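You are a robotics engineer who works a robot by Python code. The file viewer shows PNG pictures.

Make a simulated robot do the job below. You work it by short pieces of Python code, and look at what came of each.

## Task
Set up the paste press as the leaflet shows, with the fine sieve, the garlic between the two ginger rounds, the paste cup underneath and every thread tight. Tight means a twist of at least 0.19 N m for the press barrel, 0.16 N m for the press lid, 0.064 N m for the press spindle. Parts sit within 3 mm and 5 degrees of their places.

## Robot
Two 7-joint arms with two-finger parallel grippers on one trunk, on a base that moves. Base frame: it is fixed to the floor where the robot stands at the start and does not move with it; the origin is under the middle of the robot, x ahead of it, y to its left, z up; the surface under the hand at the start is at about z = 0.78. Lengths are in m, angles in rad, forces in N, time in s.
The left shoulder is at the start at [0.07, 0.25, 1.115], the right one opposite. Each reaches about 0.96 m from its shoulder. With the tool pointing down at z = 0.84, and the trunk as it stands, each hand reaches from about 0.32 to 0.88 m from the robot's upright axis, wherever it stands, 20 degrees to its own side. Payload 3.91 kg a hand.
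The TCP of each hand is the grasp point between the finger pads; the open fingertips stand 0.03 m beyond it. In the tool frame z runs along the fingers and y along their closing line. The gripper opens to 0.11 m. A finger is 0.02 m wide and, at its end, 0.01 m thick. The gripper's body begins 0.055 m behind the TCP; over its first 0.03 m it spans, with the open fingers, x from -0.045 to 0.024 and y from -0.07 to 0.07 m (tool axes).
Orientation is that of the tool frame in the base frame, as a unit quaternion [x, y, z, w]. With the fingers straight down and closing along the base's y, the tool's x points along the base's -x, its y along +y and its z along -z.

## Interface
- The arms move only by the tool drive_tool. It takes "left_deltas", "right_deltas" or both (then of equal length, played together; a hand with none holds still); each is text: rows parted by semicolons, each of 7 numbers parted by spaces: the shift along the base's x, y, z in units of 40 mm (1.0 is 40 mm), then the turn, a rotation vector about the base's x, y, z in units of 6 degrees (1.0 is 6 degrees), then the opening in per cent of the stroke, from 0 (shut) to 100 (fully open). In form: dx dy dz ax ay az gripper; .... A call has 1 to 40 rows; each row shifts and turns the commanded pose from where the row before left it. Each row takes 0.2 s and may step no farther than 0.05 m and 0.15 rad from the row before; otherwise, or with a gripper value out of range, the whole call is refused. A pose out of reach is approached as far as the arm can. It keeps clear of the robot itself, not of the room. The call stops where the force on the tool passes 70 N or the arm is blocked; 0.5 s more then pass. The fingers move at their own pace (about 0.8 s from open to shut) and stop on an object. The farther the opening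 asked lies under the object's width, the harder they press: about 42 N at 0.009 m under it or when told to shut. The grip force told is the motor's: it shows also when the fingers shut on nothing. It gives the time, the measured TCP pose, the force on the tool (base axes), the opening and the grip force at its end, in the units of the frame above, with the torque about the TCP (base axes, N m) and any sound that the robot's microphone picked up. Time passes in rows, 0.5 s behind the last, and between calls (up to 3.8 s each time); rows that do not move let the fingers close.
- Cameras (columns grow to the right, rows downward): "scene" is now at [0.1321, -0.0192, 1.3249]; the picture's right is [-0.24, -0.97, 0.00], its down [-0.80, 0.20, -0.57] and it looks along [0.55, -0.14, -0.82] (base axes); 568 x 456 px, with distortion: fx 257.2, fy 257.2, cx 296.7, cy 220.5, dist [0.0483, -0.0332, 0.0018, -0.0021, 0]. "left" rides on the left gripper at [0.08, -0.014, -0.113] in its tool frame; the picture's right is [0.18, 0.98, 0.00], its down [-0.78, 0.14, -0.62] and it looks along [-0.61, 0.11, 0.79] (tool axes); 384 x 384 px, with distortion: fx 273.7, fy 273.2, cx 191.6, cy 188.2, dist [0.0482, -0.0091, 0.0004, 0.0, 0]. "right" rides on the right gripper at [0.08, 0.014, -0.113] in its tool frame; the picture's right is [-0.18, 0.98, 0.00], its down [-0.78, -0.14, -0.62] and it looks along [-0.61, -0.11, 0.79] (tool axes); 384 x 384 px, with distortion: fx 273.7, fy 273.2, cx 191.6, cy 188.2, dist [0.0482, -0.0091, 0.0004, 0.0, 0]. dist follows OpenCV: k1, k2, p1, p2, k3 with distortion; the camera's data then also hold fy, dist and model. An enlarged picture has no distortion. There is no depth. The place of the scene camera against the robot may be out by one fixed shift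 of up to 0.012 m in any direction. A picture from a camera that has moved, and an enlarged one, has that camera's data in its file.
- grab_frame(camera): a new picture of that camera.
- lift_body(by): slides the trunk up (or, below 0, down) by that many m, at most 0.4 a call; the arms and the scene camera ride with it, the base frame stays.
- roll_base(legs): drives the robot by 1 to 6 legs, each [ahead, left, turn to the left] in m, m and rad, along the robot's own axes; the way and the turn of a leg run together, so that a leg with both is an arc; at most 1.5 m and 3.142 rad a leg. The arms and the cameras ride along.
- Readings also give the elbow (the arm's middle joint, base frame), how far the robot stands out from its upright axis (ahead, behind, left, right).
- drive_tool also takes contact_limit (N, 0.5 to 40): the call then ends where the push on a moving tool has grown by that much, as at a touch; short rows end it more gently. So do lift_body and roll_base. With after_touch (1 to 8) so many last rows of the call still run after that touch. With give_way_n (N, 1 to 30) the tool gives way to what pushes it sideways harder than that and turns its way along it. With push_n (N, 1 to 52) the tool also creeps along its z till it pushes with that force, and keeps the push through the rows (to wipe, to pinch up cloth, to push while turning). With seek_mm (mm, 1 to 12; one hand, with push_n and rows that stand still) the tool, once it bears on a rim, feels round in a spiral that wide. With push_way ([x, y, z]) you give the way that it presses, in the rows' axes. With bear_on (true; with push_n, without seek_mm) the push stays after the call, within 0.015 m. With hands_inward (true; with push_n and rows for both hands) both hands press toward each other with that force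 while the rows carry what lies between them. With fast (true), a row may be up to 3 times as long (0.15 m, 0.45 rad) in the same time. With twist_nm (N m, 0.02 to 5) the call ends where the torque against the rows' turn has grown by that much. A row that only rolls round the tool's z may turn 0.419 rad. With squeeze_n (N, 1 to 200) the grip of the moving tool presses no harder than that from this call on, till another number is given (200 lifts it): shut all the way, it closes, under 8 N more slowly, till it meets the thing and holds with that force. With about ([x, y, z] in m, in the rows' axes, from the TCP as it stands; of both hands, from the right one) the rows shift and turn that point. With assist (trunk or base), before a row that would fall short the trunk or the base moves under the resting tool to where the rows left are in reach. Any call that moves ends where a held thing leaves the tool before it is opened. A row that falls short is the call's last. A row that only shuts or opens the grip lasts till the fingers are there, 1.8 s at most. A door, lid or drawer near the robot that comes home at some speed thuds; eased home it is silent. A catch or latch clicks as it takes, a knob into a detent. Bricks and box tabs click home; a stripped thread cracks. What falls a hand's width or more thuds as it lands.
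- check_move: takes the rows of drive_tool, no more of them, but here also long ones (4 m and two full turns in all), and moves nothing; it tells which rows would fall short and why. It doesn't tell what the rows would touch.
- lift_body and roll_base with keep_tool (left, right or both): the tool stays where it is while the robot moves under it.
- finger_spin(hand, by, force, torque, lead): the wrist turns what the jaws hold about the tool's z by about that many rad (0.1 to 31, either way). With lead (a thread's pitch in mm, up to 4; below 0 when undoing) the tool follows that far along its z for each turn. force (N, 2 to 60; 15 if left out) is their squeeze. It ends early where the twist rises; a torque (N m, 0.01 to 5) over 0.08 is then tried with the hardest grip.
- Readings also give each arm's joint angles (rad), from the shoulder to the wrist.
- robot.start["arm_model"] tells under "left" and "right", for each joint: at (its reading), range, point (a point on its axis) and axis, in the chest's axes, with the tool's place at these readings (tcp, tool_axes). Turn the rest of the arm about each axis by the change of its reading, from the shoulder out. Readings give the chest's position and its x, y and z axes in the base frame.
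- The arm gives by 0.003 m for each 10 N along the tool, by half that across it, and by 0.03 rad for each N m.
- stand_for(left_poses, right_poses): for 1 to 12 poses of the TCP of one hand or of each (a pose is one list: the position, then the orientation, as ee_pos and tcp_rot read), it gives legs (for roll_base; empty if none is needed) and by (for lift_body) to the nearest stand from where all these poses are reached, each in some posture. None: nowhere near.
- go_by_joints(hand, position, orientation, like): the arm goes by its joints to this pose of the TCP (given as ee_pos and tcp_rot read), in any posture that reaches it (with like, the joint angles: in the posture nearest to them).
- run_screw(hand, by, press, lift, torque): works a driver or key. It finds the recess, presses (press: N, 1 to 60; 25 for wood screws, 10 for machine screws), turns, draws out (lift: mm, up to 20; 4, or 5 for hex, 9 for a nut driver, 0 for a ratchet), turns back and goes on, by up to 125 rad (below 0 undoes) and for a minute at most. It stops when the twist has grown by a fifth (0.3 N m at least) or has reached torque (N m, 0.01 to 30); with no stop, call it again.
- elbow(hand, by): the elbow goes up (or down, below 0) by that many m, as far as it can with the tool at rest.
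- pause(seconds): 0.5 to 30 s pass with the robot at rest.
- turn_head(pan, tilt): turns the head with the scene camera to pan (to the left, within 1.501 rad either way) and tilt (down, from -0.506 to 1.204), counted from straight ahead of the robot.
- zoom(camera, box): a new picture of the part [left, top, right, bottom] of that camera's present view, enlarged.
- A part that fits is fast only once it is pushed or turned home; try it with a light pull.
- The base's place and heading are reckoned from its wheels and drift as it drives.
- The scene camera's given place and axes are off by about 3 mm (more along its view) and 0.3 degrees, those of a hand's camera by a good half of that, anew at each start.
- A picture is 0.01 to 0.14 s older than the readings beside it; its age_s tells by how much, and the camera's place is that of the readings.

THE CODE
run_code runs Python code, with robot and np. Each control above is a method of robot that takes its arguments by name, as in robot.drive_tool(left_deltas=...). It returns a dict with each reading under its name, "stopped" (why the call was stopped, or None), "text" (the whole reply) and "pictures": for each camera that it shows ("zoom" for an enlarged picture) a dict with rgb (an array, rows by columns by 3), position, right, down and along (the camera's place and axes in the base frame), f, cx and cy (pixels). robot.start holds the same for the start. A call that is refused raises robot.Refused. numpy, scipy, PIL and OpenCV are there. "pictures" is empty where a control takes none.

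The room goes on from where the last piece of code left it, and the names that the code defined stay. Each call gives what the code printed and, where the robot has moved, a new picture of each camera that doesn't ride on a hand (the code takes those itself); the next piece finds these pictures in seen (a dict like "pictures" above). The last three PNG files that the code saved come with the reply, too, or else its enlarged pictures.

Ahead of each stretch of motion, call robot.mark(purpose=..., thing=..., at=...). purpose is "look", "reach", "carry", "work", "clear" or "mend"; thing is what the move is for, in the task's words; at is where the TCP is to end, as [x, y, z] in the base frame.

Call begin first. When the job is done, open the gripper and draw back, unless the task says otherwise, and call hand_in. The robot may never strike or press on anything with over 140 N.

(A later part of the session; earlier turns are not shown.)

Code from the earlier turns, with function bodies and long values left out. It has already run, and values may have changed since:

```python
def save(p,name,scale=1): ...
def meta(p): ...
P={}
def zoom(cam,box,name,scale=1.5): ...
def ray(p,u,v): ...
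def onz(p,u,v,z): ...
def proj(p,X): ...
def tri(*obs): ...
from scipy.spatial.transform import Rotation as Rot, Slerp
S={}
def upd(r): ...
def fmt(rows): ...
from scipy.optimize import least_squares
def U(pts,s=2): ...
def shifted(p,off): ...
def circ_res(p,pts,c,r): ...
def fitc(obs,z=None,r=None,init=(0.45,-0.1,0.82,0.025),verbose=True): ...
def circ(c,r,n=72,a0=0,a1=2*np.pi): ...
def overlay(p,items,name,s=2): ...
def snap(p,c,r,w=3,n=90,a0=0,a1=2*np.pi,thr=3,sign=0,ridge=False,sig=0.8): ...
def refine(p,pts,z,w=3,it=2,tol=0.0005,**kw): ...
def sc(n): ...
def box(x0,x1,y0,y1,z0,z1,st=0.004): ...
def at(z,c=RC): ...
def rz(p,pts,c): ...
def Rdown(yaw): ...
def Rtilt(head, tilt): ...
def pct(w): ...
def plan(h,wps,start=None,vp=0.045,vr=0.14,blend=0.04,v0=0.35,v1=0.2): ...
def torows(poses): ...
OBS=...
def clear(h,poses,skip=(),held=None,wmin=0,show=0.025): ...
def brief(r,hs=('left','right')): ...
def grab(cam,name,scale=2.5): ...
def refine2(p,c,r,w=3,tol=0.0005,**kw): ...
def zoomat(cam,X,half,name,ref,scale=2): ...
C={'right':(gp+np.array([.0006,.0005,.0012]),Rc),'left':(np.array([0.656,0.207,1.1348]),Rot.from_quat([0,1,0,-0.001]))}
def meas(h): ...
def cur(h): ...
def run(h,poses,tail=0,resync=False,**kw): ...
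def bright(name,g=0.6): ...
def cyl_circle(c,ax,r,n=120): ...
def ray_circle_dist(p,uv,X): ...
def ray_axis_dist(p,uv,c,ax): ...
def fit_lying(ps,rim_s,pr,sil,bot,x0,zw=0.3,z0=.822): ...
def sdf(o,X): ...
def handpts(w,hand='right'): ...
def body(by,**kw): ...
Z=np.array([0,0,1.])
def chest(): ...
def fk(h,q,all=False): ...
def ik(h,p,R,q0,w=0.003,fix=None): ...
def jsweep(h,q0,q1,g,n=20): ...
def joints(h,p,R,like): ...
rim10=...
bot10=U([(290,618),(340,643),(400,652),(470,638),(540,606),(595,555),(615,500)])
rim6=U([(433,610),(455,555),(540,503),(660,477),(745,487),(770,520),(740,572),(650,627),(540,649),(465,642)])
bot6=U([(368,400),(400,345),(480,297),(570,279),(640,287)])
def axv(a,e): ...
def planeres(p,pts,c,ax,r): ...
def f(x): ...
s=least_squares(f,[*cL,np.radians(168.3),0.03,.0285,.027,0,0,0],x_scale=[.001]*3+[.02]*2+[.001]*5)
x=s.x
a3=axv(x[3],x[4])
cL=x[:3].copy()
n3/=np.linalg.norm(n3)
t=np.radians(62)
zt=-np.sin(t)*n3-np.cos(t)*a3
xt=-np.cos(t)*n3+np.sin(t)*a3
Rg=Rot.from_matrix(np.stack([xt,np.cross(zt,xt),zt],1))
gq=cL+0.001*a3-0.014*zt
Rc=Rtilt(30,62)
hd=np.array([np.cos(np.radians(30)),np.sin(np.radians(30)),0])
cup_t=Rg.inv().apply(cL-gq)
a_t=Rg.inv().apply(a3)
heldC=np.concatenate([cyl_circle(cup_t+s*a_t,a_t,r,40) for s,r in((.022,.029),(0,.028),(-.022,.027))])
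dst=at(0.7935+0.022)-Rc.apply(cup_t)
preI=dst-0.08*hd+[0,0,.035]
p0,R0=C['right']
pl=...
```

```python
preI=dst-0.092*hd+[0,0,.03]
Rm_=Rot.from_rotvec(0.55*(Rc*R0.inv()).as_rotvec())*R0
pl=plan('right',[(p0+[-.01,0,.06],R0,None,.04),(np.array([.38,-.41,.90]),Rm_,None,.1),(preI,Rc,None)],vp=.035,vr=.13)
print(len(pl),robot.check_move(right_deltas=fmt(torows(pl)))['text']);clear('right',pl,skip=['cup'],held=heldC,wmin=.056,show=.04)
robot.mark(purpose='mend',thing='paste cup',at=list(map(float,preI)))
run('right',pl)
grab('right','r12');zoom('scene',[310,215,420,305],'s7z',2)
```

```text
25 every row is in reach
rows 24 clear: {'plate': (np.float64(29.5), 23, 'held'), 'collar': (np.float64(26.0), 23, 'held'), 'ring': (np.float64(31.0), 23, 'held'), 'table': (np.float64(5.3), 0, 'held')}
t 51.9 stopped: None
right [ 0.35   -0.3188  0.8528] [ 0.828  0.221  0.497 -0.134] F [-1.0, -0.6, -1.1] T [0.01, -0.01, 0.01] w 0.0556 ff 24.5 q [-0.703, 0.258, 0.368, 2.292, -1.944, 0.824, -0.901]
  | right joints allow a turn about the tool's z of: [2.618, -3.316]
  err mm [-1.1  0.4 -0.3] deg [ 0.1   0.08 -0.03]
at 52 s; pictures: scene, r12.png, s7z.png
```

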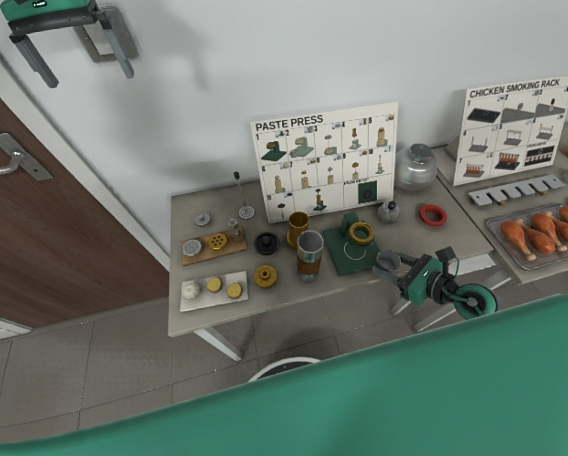

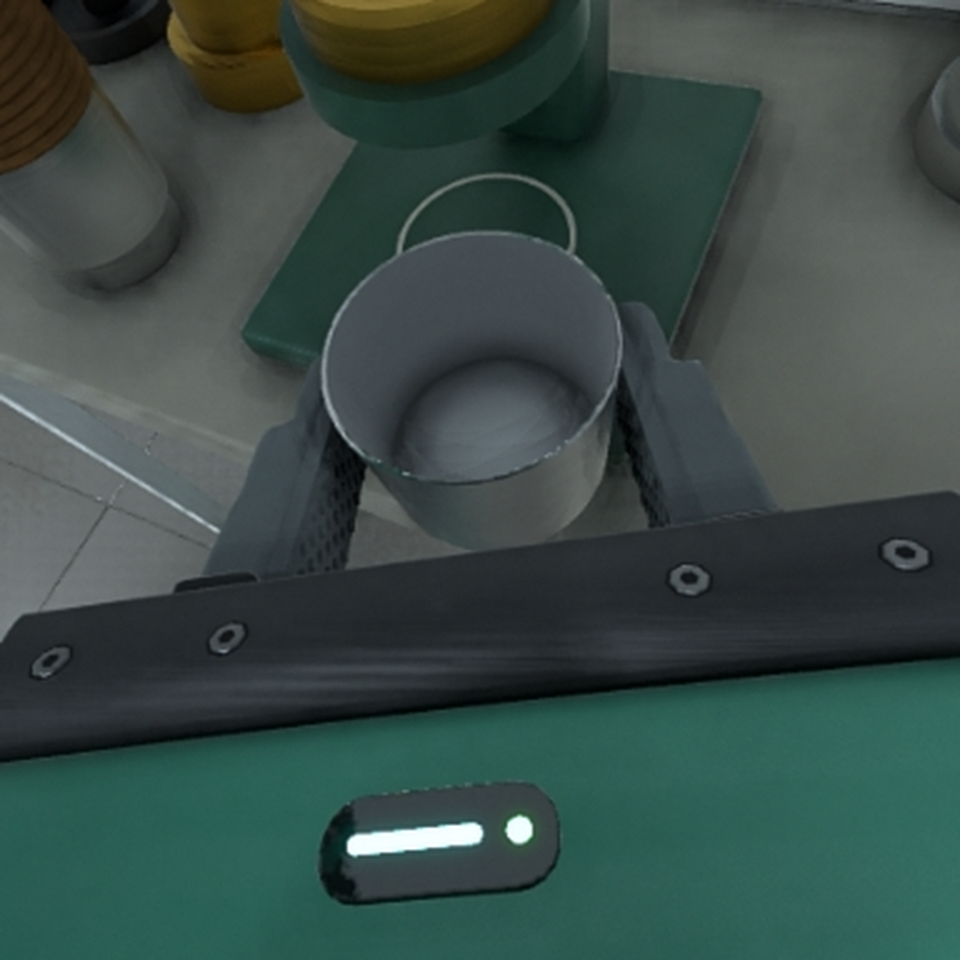

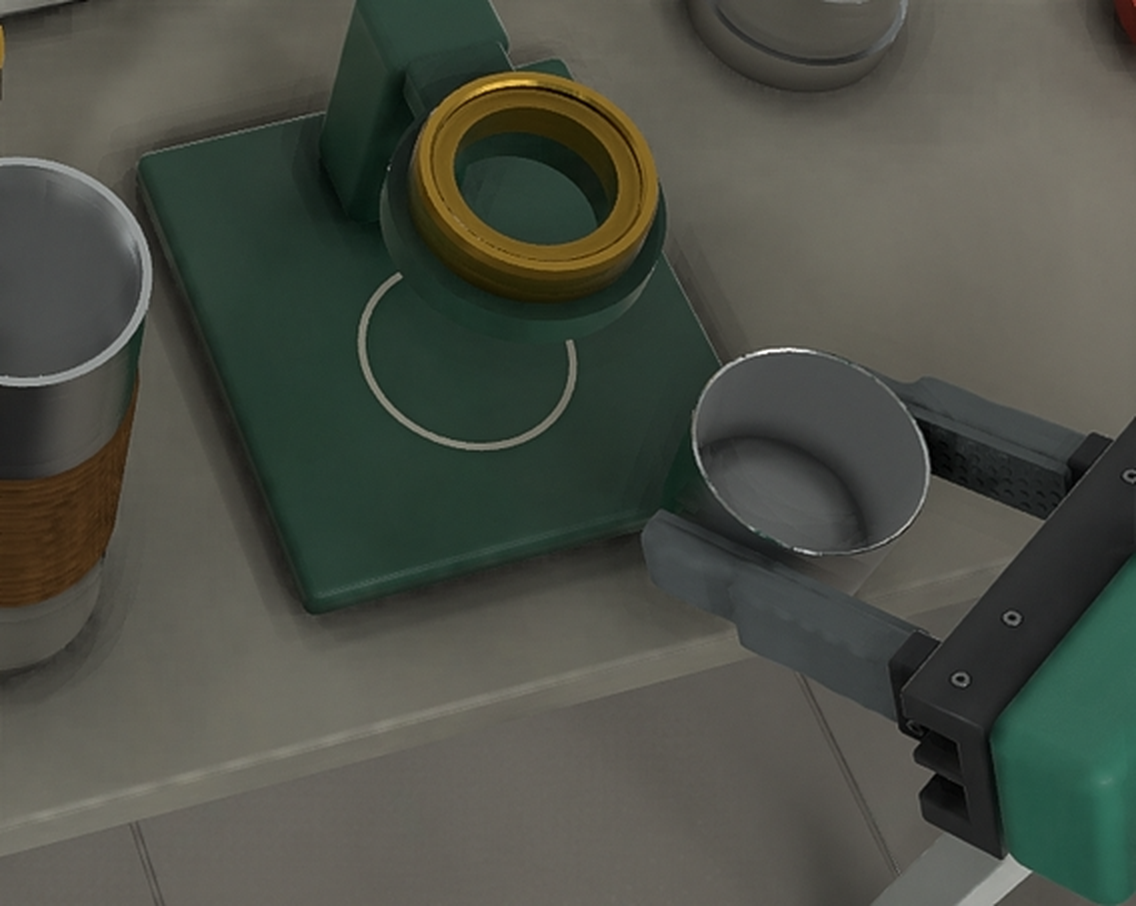

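```python
print(S['right_elbow'])
def by_r(p,e,r,z0):
    return fitc([(p,e)],r=r,init=(0,0,z0,r))[0]
p0,R0=C['right'];rimc=p0+R0.apply(cup_t+.022*a_t);print('pred rim',rimc)
a=zoom('right',[115,55,265,205],'r12z',2)
c,rr,e1=refine2(a,rimc,.0286,w=8,ridge=True,thr=12);c1=by_r(a,e1,.0286,rimc[2])
c,rr,e2=refine2(a,at(.7935),.03,w=6,ridge=True,thr=25,a0=np.radians(-50),a1=np.radians(110));c2=by_r(a,e2,.030,.7935)
b=sc('s7z')
c,rr,e3=refine2(b,rimc,.0286,w=6,ridge=True,thr=12)
c,rr,e4=refine2(b,at(.7935),.03,w=6,ridge=True,thr=25)
c,rr,e5=refine2(b,at(.889),.021,w=5,thr=3)
```

```text
[-0.1662, -0.3596, 0.9292]
pred rim [ 0.36182566 -0.313       0.8675    ]
71 pts c [ 0.3611 -0.3143  0.8675] r 0.0282 rms 0.17
c [ 0.3618 -0.3137  0.8661] r 0.0286 rms mm 0.17
90 pts c [ 0.4415 -0.2683  0.7935] r 0.0300 rms 0.02
c [ 0.4414 -0.2683  0.7936] r 0.03 rms mm 0.02
79 pts c [ 0.3605 -0.3108  0.8675] r 0.0282 rms 0.21
61 pts c [ 0.4413 -0.2659  0.7935] r 0.0301 rms 0.03
90 pts c [ 0.4411 -0.2659  0.889 ] r 0.0210 rms 0.05
at 52 s; pictures: r12z.png
```

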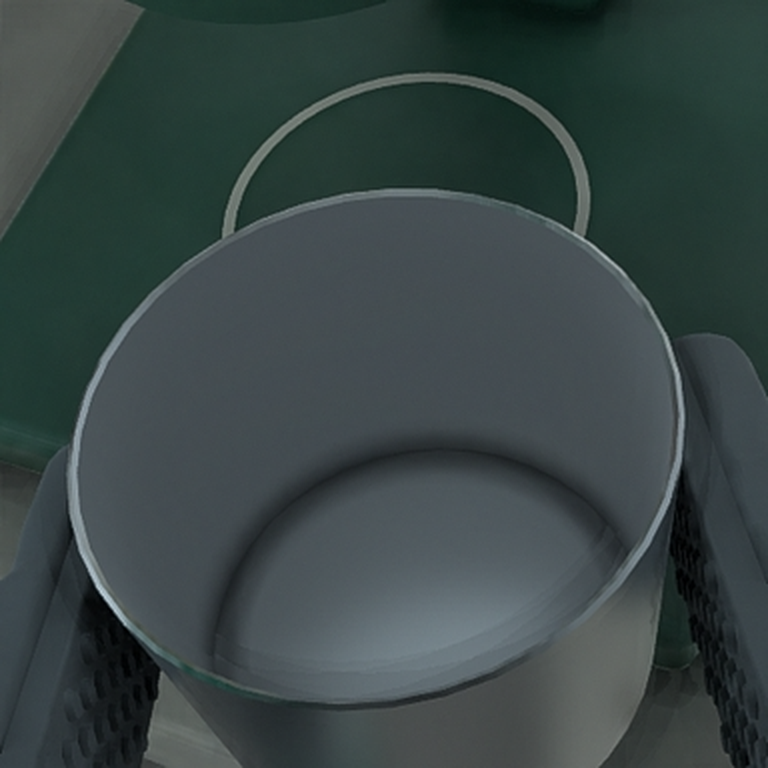

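```python
p0,R0=C['right'];dst=p0+[.0803,.0455,-.0295]
pl=plan('right',[(dst-0.055*hd+[0,0,.012],None,None,.02),(dst-0.008*hd+[0,0,.008],None,None,.006),(dst+[0,0,.003],None,None)],vp=.012)
clear('right',pl,skip=['cup'],held=heldC,wmin=.056);print(robot.check_move(right_deltas=fmt(torows(pl)))['text'])
robot.mark(purpose='carry',thing='paste cup',at=list(map(float,dst)))
run('right',pl,contact_limit=5)
grab('right','r13');zoom('scene',[325,220,395,275],'s8z',2)
```

```text
rows 10 clear: {'plate': (np.float64(3.0), 9, 'held'), 'post': (np.float64(13.3), 9, 'tip'), 'collar': (np.float64(7.7), 2, 'held'), 'ring': (np.float64(9.8), 2, 'held'), 'table': (np.float64(17.0), 9, 'held')}
every row is in reach
t 56.8 stopped: None
right [ 0.4311 -0.2741  0.8257] [ 0.829  0.221  0.497 -0.132] F [0.4, -1.1, -0.8] T [-0.01, 0.01, 0.01] w 0.0556 ff 25.0 q [-0.454, 0.201, 0.199, 2.164, -2.185, 0.853, -0.785]
  | right joints allow a turn about the tool's z of: [1.396, -3.316]
  err mm [-0.3 -0.4 -0.9] deg [-0.1   0.09 -0.17]
at 57 s; pictures: scene, r13.png, s8z.png
```

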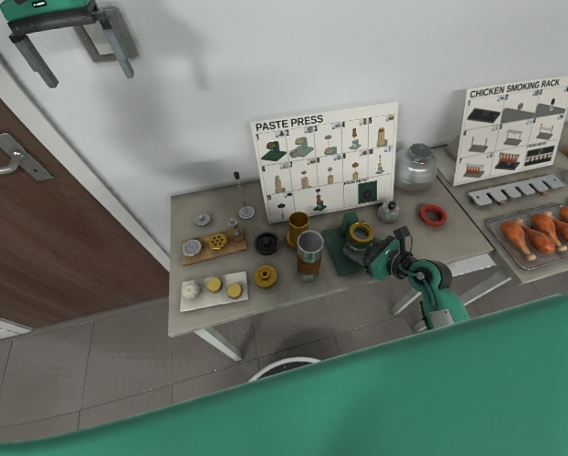

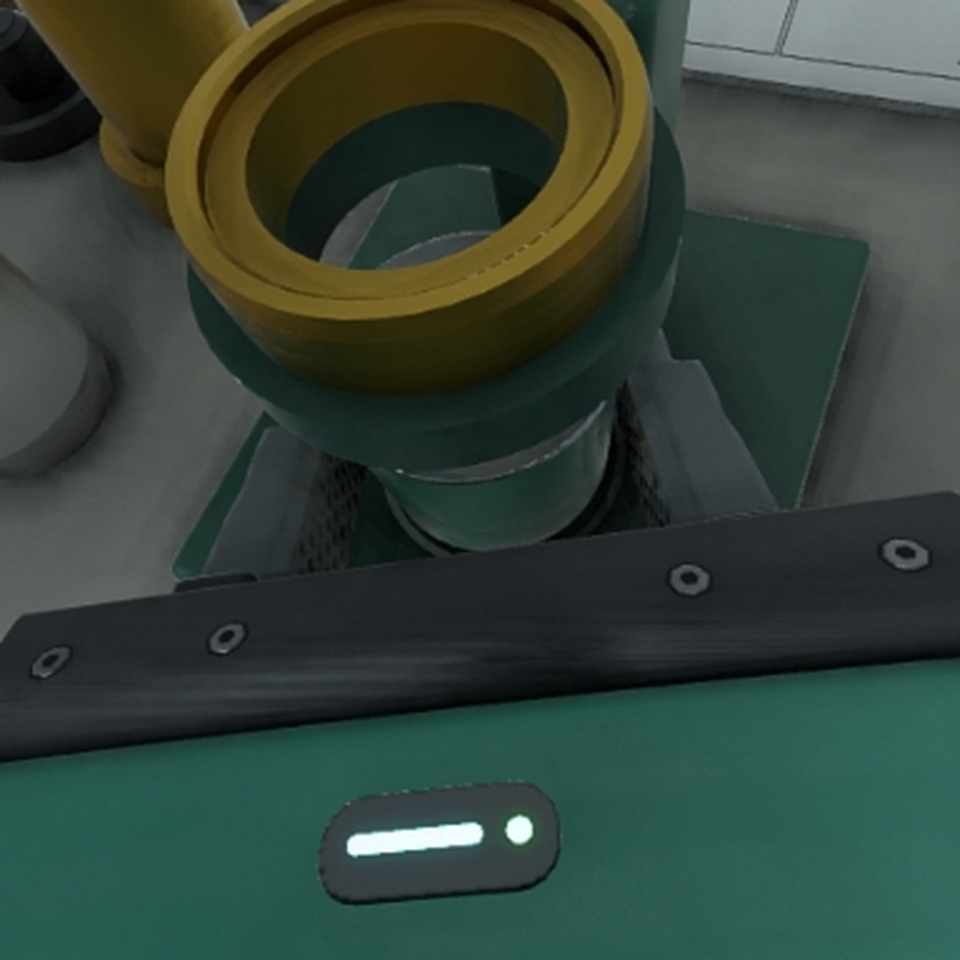

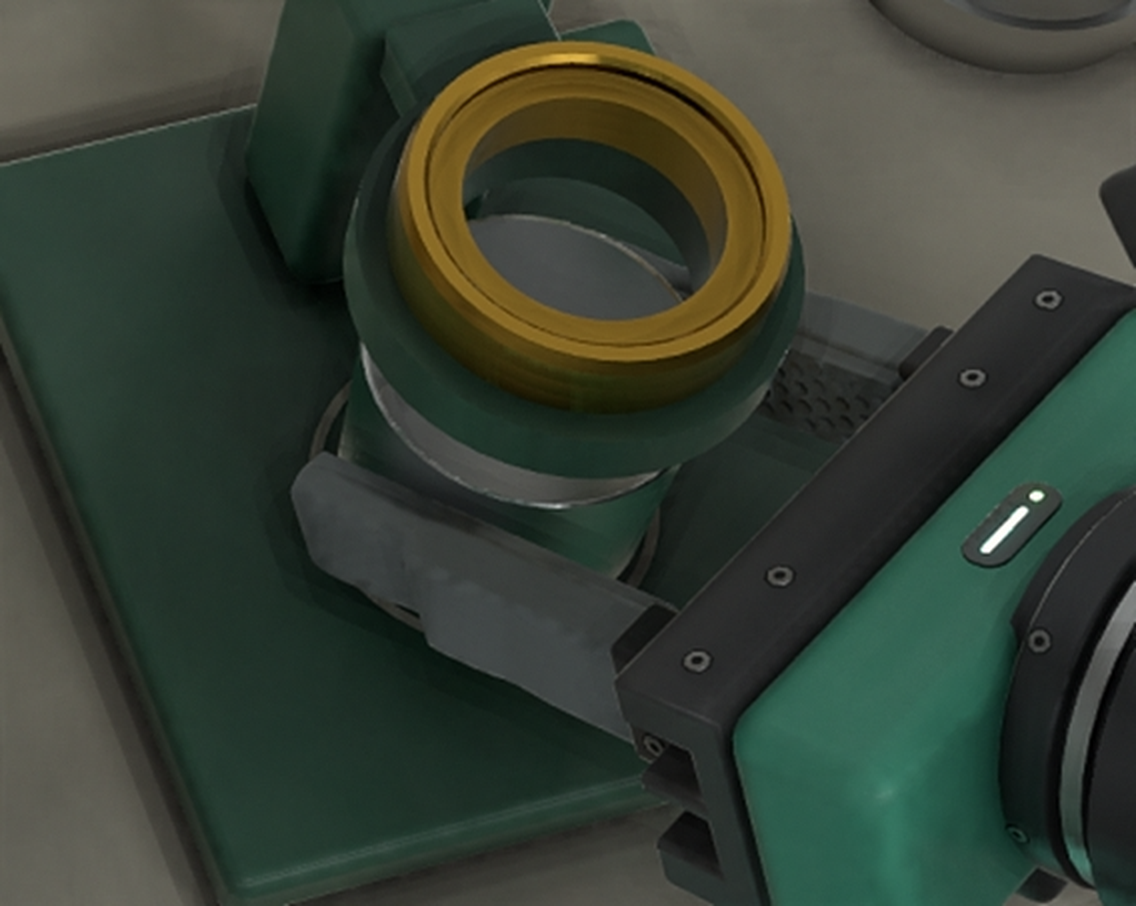

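```python
def camR(p): return np.stack([p['right'],p['down'],p['along']],1)
def carry_pt(X,pa,pb): return np.array(pb['position'])+camR(pb)@camR(pa).T@(np.array(X)-pa['position'])
print('cup rim now',carry_pt([.3613,-.3141,.867],P['r12z'],P['r13']))
a=zoom('right',[60,0,280,220],'r13z',2)
c,rr,e=refine2(a,at(.889),.021,w=8,thr=3);by_r(a,e,.021,.889)
b=sc('s8z');c,rr,e=refine2(b,at(.889),.021,w=6,thr=3)
fitc([(b,U([(365,360),(400,425),(470,480),(560,507),(625,492),(660,473),(480,218),(540,217),(620,245),(680,293)]))],r=.0286,init=(0,0,.84,.0286))
```

```text
cup rim now [ 0.44210017 -0.26808788  0.8408604 ]
89 pts c [ 0.4421 -0.2684  0.889 ] r 0.0207 rms 0.04
c [ 0.443  -0.2675  0.888 ] r 0.021 rms mm 0.04
90 pts c [ 0.4411 -0.2656  0.889 ] r 0.0210 rms 0.04
c [ 0.4451 -0.2692  0.8335] r 0.0286 rms mm 0.42
at 57 s; pictures: r13z.png
```

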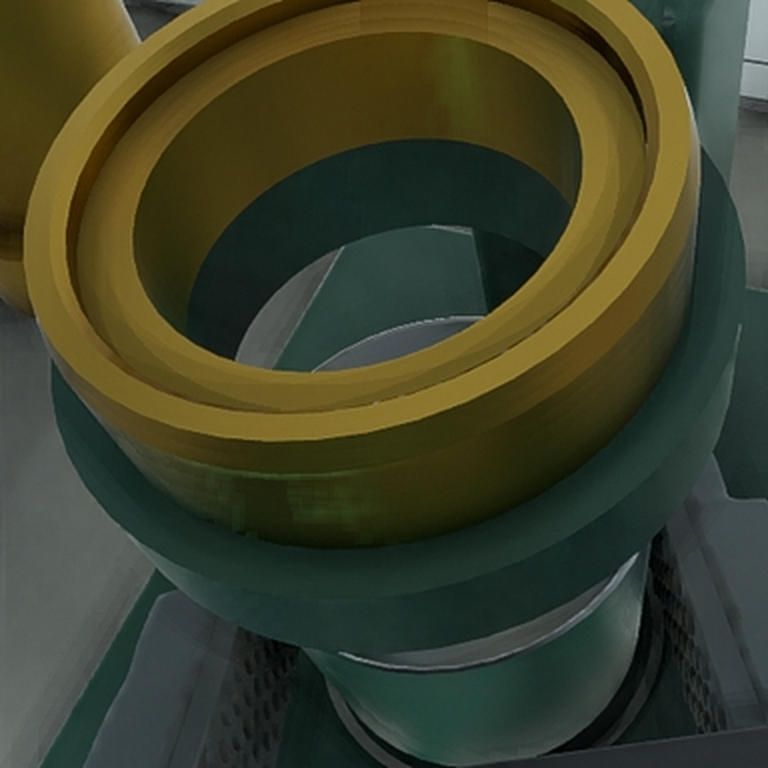

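```python
p0,R0=C['right']
pl=[(p0-np.array([0,0,.0012*k]),R0,0.) for k in range(7)]
r=run('right',pl,contact_limit=3)
```

```text
t 58.2 stopped: stopped in row 5 (right hand): the force on the tool changed by as much as was asked; the commanded pose now lies on the row's line, as far along as the tool got
right [ 0.4304 -0.2721  0.8243] [ 0.829  0.22   0.497 -0.132] F [-0.4, 0.0, -0.3] T [0.0, -0.05, 0.0] w 0.0556 ff 25.0 q [-0.456, 0.201, 0.195, 2.161, -2.185, 0.85, -0.791]
  | right joints allow a turn about the tool's z of: [1.396, -3.316]
  | stopped in row 5 (right hand): the force on the tool changed by as much as was asked; the commanded pose now lies on the row's line, as far along as the tool got
  err mm [-1.   1.6  4.9] deg [-0.05  0.1  -0.27]
at 58 s; pictures: scene
```

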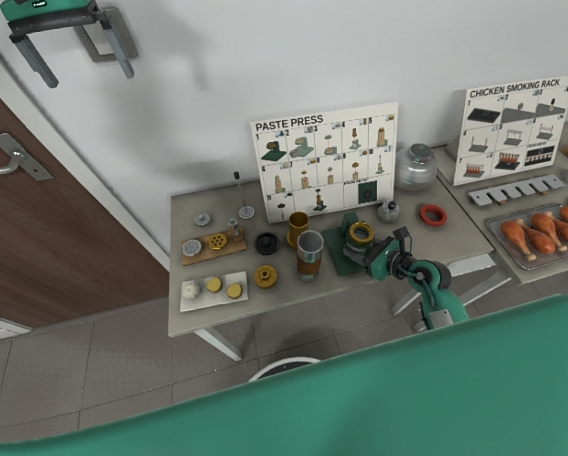

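```python
grab('right','r14');cr=carry_pt([.3613,-.3141,.867],P['r12z'],P['r14']);print('cup rim now',cr)
a=zoom('right',[60,0,280,220],'r14z',1)
c,rr,e=refine2(a,at(.889),.021,w=8,thr=3);c2=by_r(a,e,.021,.889);off=cr[:2]-(c[:2]+c2[:2])/2;print(off)
OBS['cup']=('c',.4415,-.267,.029,.793,.838)
p0,R0=C['right'];p0=p0+[0,-.001,0];C['right']=(p0,R0)
Rrest=Rtilt(50,84);prest=at(.955)-0.185*np.array([np.cos(np.radians(50)),np.sin(np.radians(50)),0])
plA=[(p0,R0,0.)]+[(p0,R0,pct(w)) for w in(.062,.068,.074)]
plB=plan('right',[(p0-0.05*hd+[0,0,.004],R0,pct(.08),.012),(p0-0.085*hd+[0,0,.025],R0,pct(.08),.03),(prest,Rrest,pct(.08))],start=plA[-1],vp=.025)
clear('right',plB);print(robot.check_move(right_deltas=fmt(torows(plA+plB[1:])))['text'])
if np.linalg.norm(off)<.0012:
    robot.mark(purpose='clear',thing='paste cup',at=list(map(float,prest)))
    run('right',plA+plB[1:]);print(S['right_elbow'])
    grab('right','r15');zoom('scene',[325,210,395,275],'s9z',2)
```

```text
cup rim now [ 0.44181548 -0.26726364  0.83891992]
76 pts c [ 0.4421 -0.2669  0.889 ] r 0.0210 rms 0.03
c [ 0.4422 -0.2668  0.8889] r 0.021 rms mm 0.03
[-0.00033385 -0.00041218]
rows 12 clear: {'plate': (np.float64(7.7), 0, 'tip'), 'post': (np.float64(18.0), 0, 'tip'), 'collar': (np.float64(16.9), 0, 'body'), 'ring': (np.float64(21.9), 0, 'body'), 'table': (np.float64(21.7), 0, 'tip'), 'cup': (np.float64(8.1), 0, 'tip')}
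every row is in reach
t 62.9 stopped: None
right [ 0.3243 -0.4084  0.9535] [ 0.672  0.314  0.608 -0.283] F [-0.6, -0.4, 0.1] T [0.01, 0.0, 0.0] w 0.0802 ff 0.0 q [-0.689, 0.424, 0.707, 2.094, -1.002, 1.203, -1.415]
  | right joints allow a turn about the tool's z of: [5.061, -1.745]
  err mm [ 1.7  0.3 -1.5] deg [ 0.13 -0.22  0.01]
[-0.1458, -0.4253, 0.9502]
at 63 s; pictures: scene, r14z.png, r15.png, s9z.png
```

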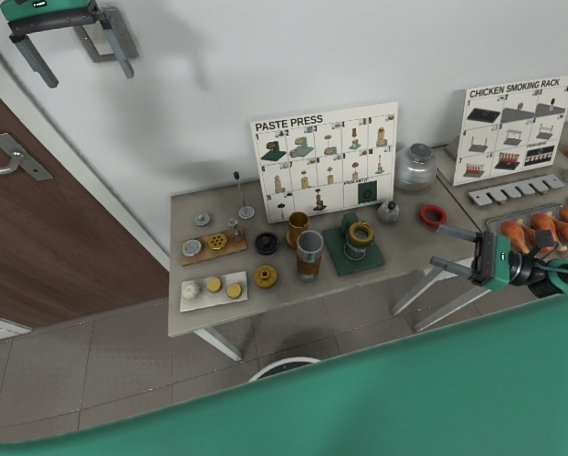

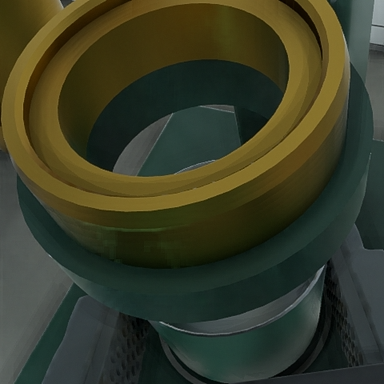

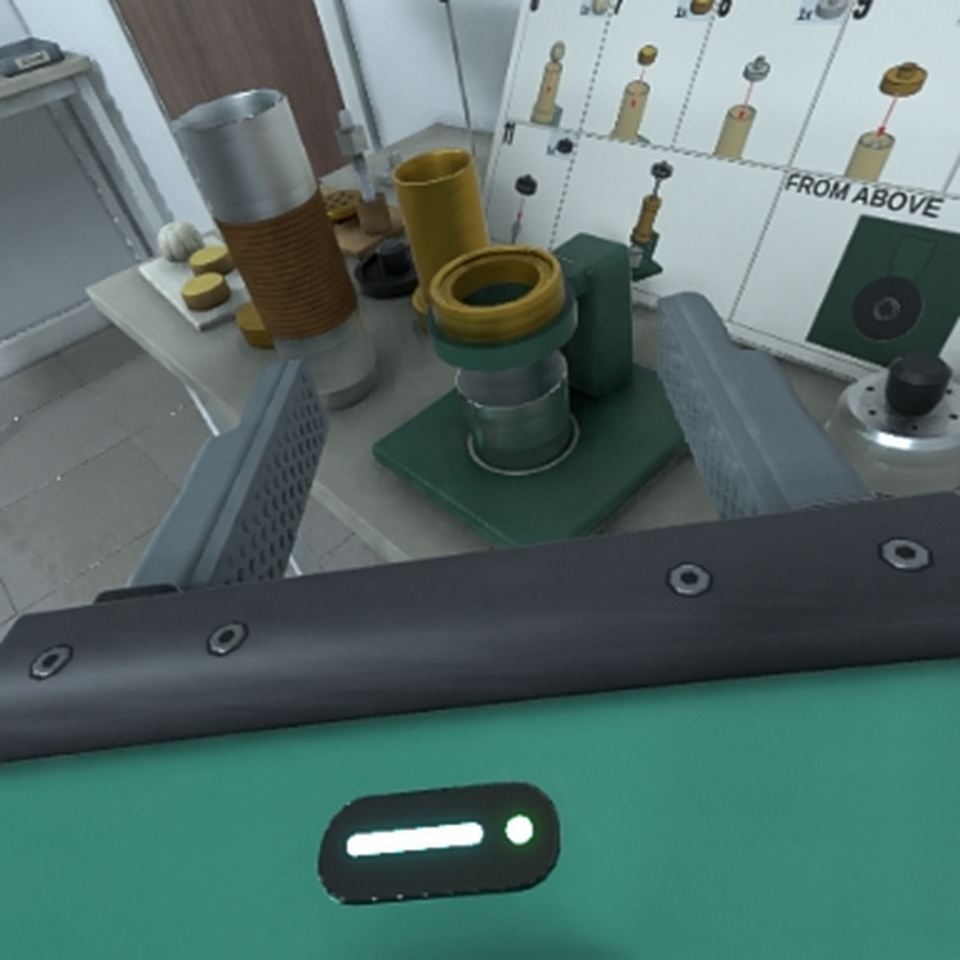

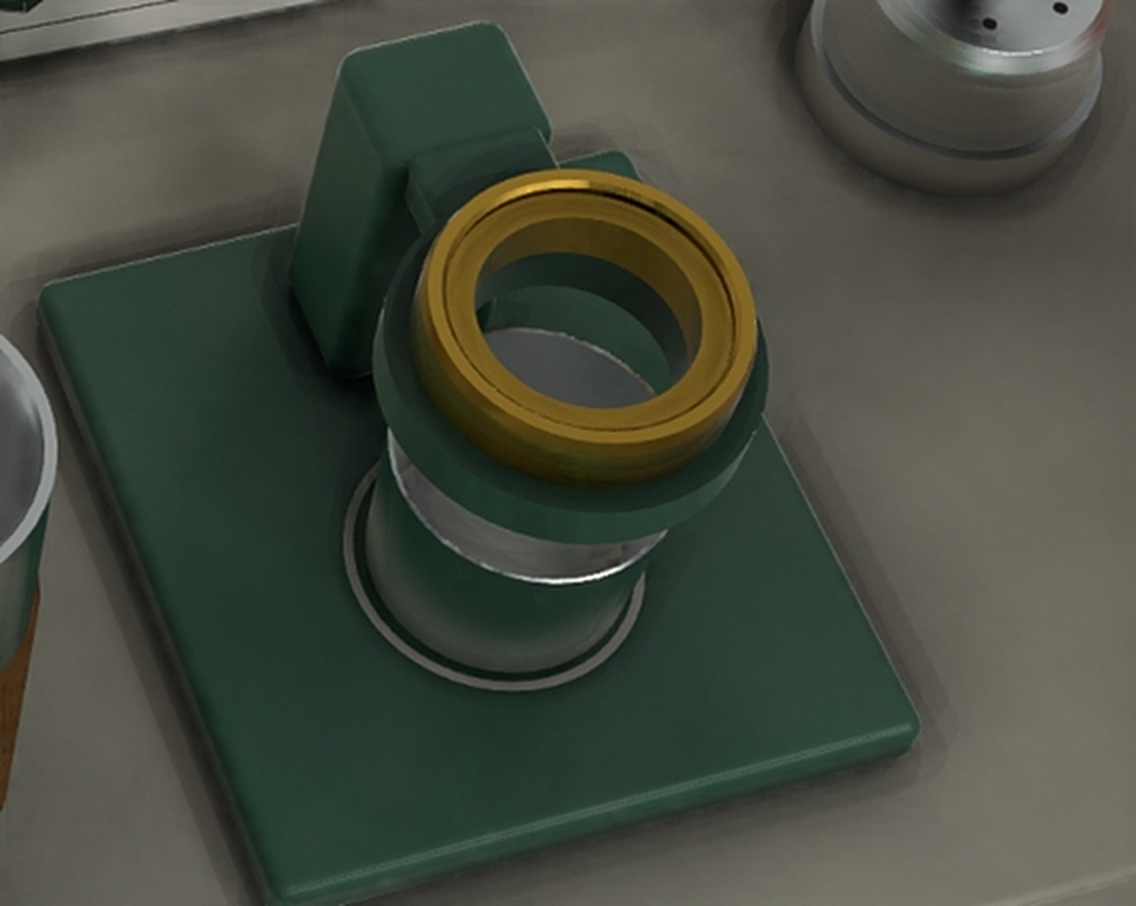

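```python
zoom('right',[115,35,185,125],'r15a',2)
zoom('right',[50,75,125,150],'r15b',2)
zoom('right',[150,50,260,200],'r15c',2)
```

```text
at 63 s; pictures: r15a.png, r15b.png, r15c.png
```

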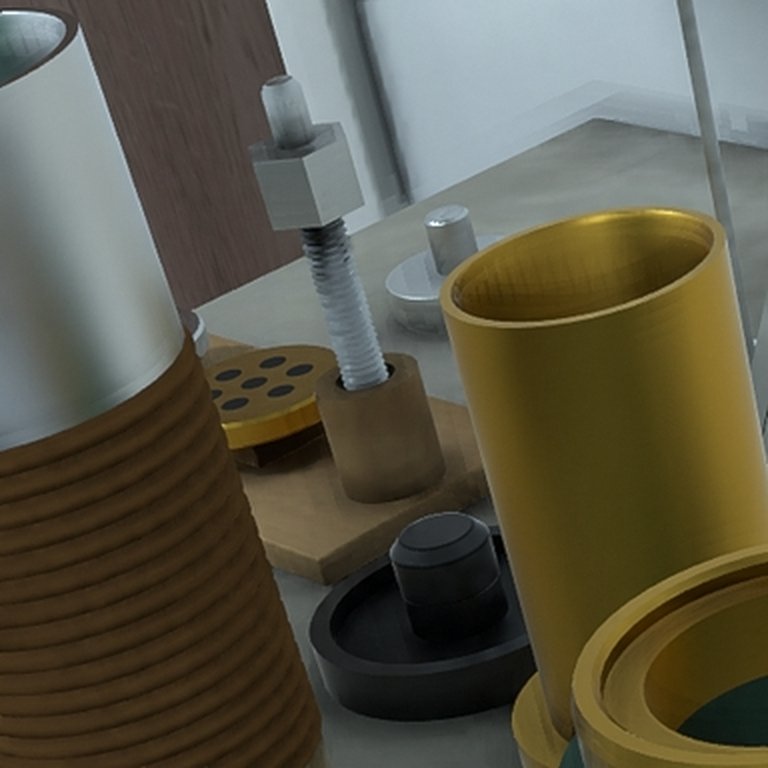

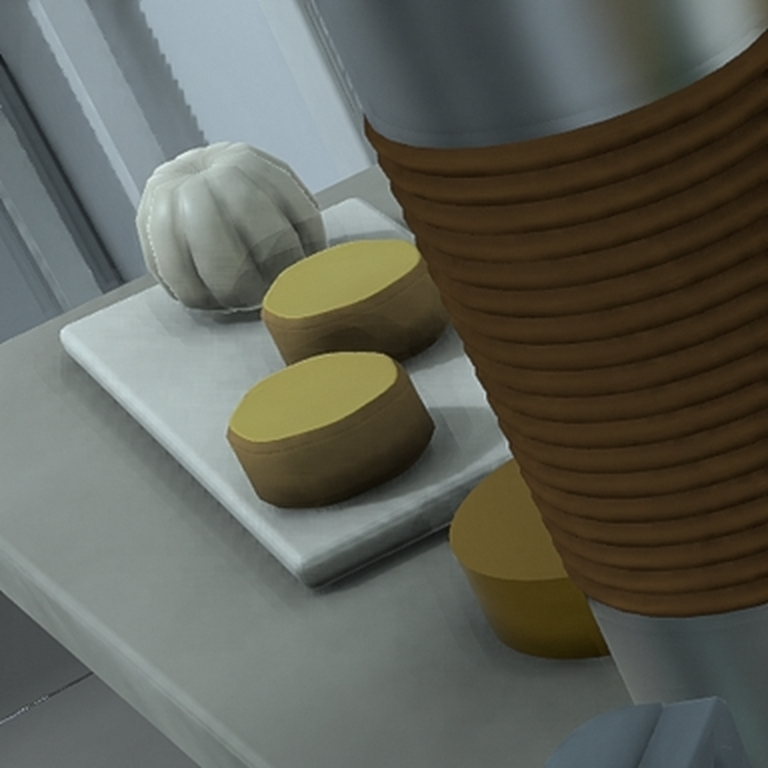

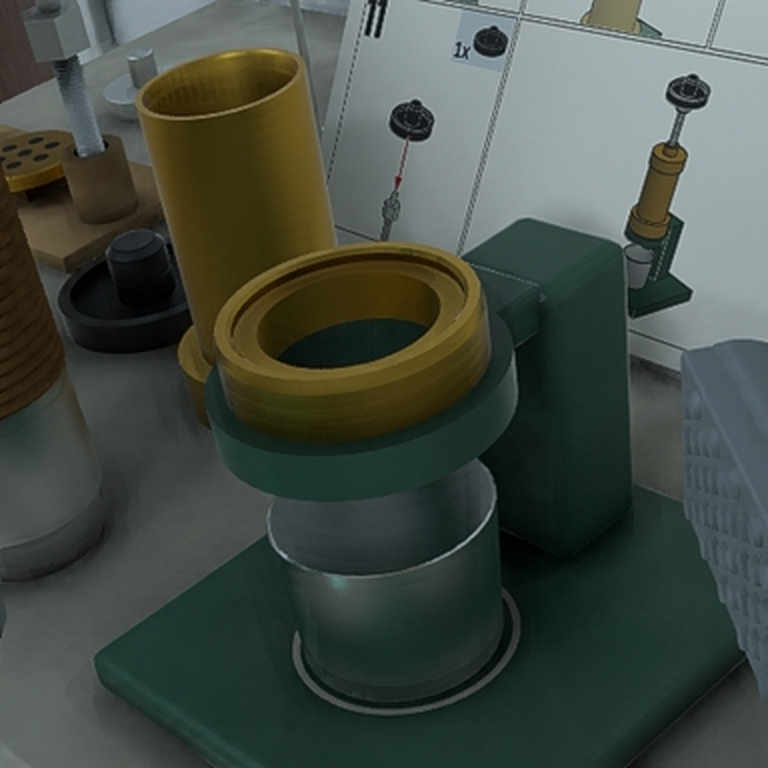

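```python
def T(nm,*o):
    X,e=tri(*o);print(nm,np.round(X,4),np.round(1000*np.array(e),1));return X
A=P['r15a'];B=P['r15b']
T('spindle pin top',(A,*U((277,81))),(sc('sA'),*U((718,187))))
T('hex top near corner',(A,*U((303,159))),(sc('sA'),*U((686,277))))
T('hex bot near corner',(A,*U((320,228))),(sc('sA'),*U((698,322))))
T('socket top',(A,*U((367,376))),(sc('sA'),*U((800,412))))
T('piston top',(A,*U((447,215))),(sc('sA'),*U((322,191))),(P['l0p'],*U((393,389))))
T('coarse centre',(A,*U((254,383))),(sc('sA'),*U((536,512))),(P['r0c'],*U((730,626))))
T('wheel top',(A,*U((440,532))),(sc('sC'),*U((307,372))),(P['r0b'],*U((554,520))))
T('board corner',(A,*U((320,562))),(sc('sA'),*U((942,620))),(P['r0c'],*U((470,540))))
T('garlic top',(B,*U((202,160))),(sc('sB'),*U((137,472))))
T('ginger A top',(B,*U((315,397))),(sc('sB'),*U((591,490))))
T('ginger B top',(B,*U((343,278))),(sc('sB'),*U((387,431))))
T('plate corner',(B,*U((305,570))),(sc('sB'),*U((738,578))))
sv=U([(55,612),(90,545),(150,505),(215,497),(285,520),(313,570),(285,640),(220,692),(150,707),(85,680)])
for z in(.801,.803): fitc([(sc('sA'),sv)],z=z)
fitc([(sc('sA'),U([(414,530),(450,462),(550,417),(630,440),(666,500),(630,570),(520,621),(440,590)]))],z=.803)
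wh=U([(187,415),(225,340),(320,306),(405,335),(441,405),(400,485),(310,515),(225,490)])
fitc([(sc('sC'),wh),(P['r0b'],U([(435,515),(470,440),(560,392),(620,405),(470,575),(530,594)]))],init=(0,0,.79,.03))
```

```text
spindle pin top [0.5648 0.0582 0.8863] [1.6 1.6]
hex top near corner [0.5693 0.0699 0.8625] [1.6 1.6]
hex bot near corner [0.5702 0.0714 0.8461] [0.5 0.5]
socket top [0.566  0.0583 0.8136] [1.5 1.5]
piston top [0.6617 0.1582 0.8054] [2. 2. 0.]
coarse centre [0.5623 0.1162 0.8017] [1.6 1.9 0.5]
wheel top [ 0.5293 -0.0225  0.8063] [0.7 1.3 0.8]
board corner [0.5264 0.0379 0.7845] [0.9 1.7 0.9]
garlic top [0.4288 0.1908 0.8154] [0.7 0.7]
ginger A top [0.4038 0.0855 0.7996] [1.4 1.4]
ginger B top [0.4327 0.1348 0.7998] [1.5 1.5]
plate corner [0.3791 0.0545 0.7824] [1.2 1.2]
c [0.5607 0.1891 0.801 ] r 0.0262 rms mm 0.61
c [0.5591 0.1883 0.803 ] r 0.0261 rms mm 0.61
c [0.5626 0.1155 0.803 ] r 0.0259 rms mm 0.43
c [ 0.5277 -0.022   0.7932] r 0.036 rms mm 0.49
at 63 s; pictures: none, as the robot has not moved
```

```python
OBS['spindle']=('c',.565,.058,.014,.78,.887);OBS['coarse']=('c',.5625,.116,.0262,.78,.803);OBS['board']=('b',.524,.60,.035,.225,.78,.786)
OBS['piston']=('c',.6615,.158,.0235,.78,.807);OBS['wheel']=('c',.528,-.022,.036,.78,.807);OBS['lid']=('c',.4255,-.001,.031,.78,.809)
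OBS['garlic']=('c',.4288,.1908,.022,.78,.818);OBS['gA']=('c',.4038,.0855,.021,.78,.801);OBS['gB']=('c',.4327,.1348,.021,.78,.801);OBS['tray']=('b',.378,.457,.05,.225,.78,.785)
C['left']=(np.array([.656,.207,1.2545]),Rdown(0))
sv0=np.array([.560,.189,.802])
pl=plan('left',[(sv0+[0,0,.13],Rdown(35),pct(.07),.05),(sv0+[0,0,.062],Rdown(35),pct(.07))])
clear('left',pl);print(robot.check_move(left_deltas=fmt(torows(pl)))['text'])
robot.mark(purpose='reach',thing='fine sieve',at=[.56,.189,.828])
run('left',pl);print(S['left_elbow'])
grab('left','l1');a=zoomat('left',sv0,60,'l1s',P['l1'])
```

```text
rows 11 clear: {}
every row is in reach
t 66.3 stopped: None
left [0.557  0.1889 0.8647] [-0.301  0.954  0.001 -0.001] F [-0.1, -0.1, 0.0] T [0.02, 0.02, -0.02] w 0.07 ff 0.1 q [1.29, 0.716, -1.67, 1.759, 1.306, -1.339, 1.696]
  | left joints allow a turn about the tool's z of: [4.712, -1.396]
  err mm [-3.  -0.1  0.7] deg [0.07 0.14 0.02]
[0.3709, 0.4985, 1.1483]
at 66 s; pictures: scene, l1.png, l1s.png
```

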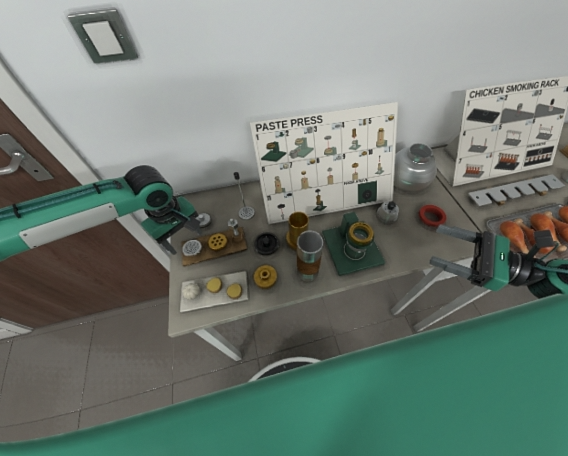

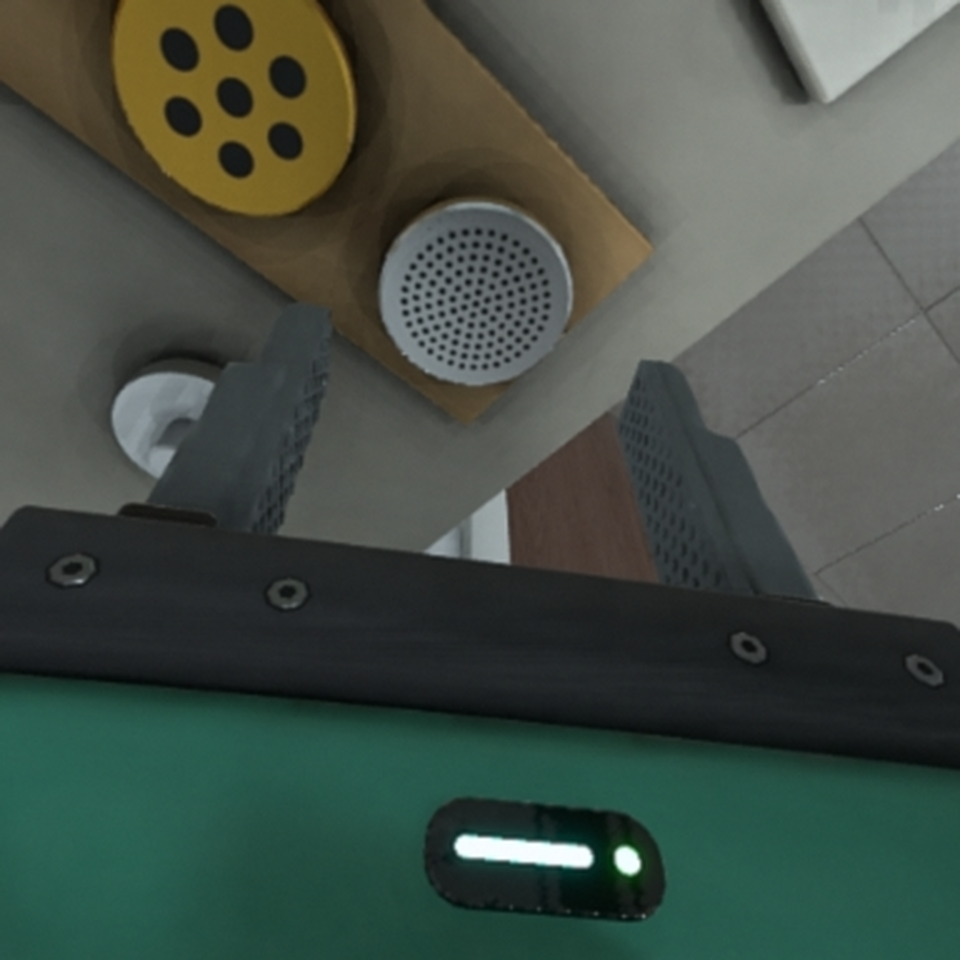

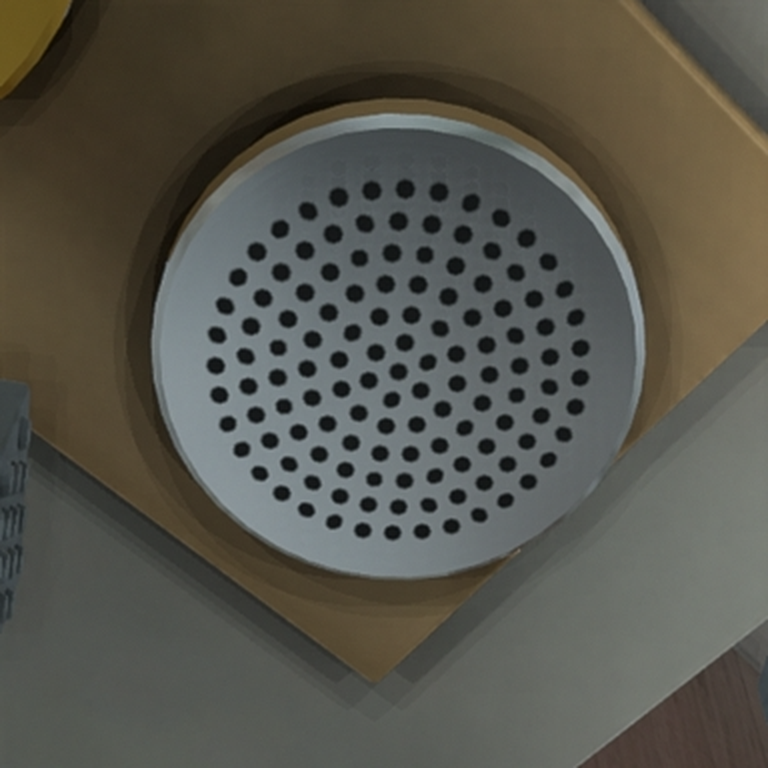

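```python
print(meta(P['l1']))
pm,Rm=meas('left');print('mount',Rm.inv().apply(P['l1']['position']-pm),Rm.inv().apply(P['l1']['along']))
sv_l=U([(151,345),(190,212),(290,135),(400,113),(530,152),(620,250),(646,355),(600,485),(510,555),(395,578),(270,543),(185,455)])
for z in(.800,.802,.804): fitc([(P['l1s'],sv_l)],z=z)
e_s=refine(sc('sA'),sv,.802,w=2,sign=-1)
T('sieve centre',(P['l1s'],*U((398,371))),(sc('sA'),*U((182,596))))
T('coarse centre',(P['l1'],*U((235,97),2.5)),(P['r0c'],*U((730,626))),(A,*U((254,383))),(sc('sA'),*U((536,512))))
print('side bottom',rz(P['l1s'],U([(260,135),(330,108),(400,98),(480,113),(550,155)]),fitc([(P['l1s'],sv_l)],z=.802)[0]))
def tipmodel(w):
    return [np.array([[x,s*w/2,z] for z in np.arange(.03,-.03,-.004) for x in(-.01,.01)]+[[x,s*w/2,.03] for x in np.arange(-.01,.01,.002)]) for s in(-1,1)]
a=zoom('left',[95,110,155,170],'l1f1',2);b=zoom('left',[235,135,295,195],'l1f2',2)
tm=[Rm.apply(x)+pm for x in tipmodel(.07)]
overlay(a,tm,'o1.png');overlay(b,tm,'o2.png')
```

```text
{'position': array([0.5026, 0.1324, 0.9788]), 'right': array([-0.711 ,  0.7032,  0.0066]), 'down': array([0.558 , 0.5584, 0.6139]), 'along': array([ 0.4279,  0.4402, -0.7894]), 'f': 273.7, 'cx': 191.6, 'cy': 188.2, 'fy': 273.2, 'dist': array([ 0.0482, -0.0091,  0.0004,  0.    ,  0.    ]), 'model': 'radial', 'age_s': 0.131}
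mount [ 0.07712369 -0.01476335 -0.11403683] [-0.60407835  0.11294237  0.78889808]
c [0.5584 0.1892 0.8   ] r 0.0266 rms mm 0.25
c [0.5577 0.1885 0.802 ] r 0.0263 rms mm 0.25
c [0.5571 0.1879 0.804 ] r 0.026 rms mm 0.24
81 pts c [0.5597 0.1886 0.802 ] r 0.0261 rms 0.16
sieve centre [0.5567 0.1871 0.807 ] [0.2 0.2]
coarse centre [0.562  0.1158 0.8021] [0.4 0.4 1.6 1.9]
c [0.5577 0.1885 0.802 ] r 0.0263 rms mm 0.25
side bottom (array([0.9788, 0.0787]), np.float64(0.0))
at 66 s; pictures: l1f2.png, o1.png, o2.png
```

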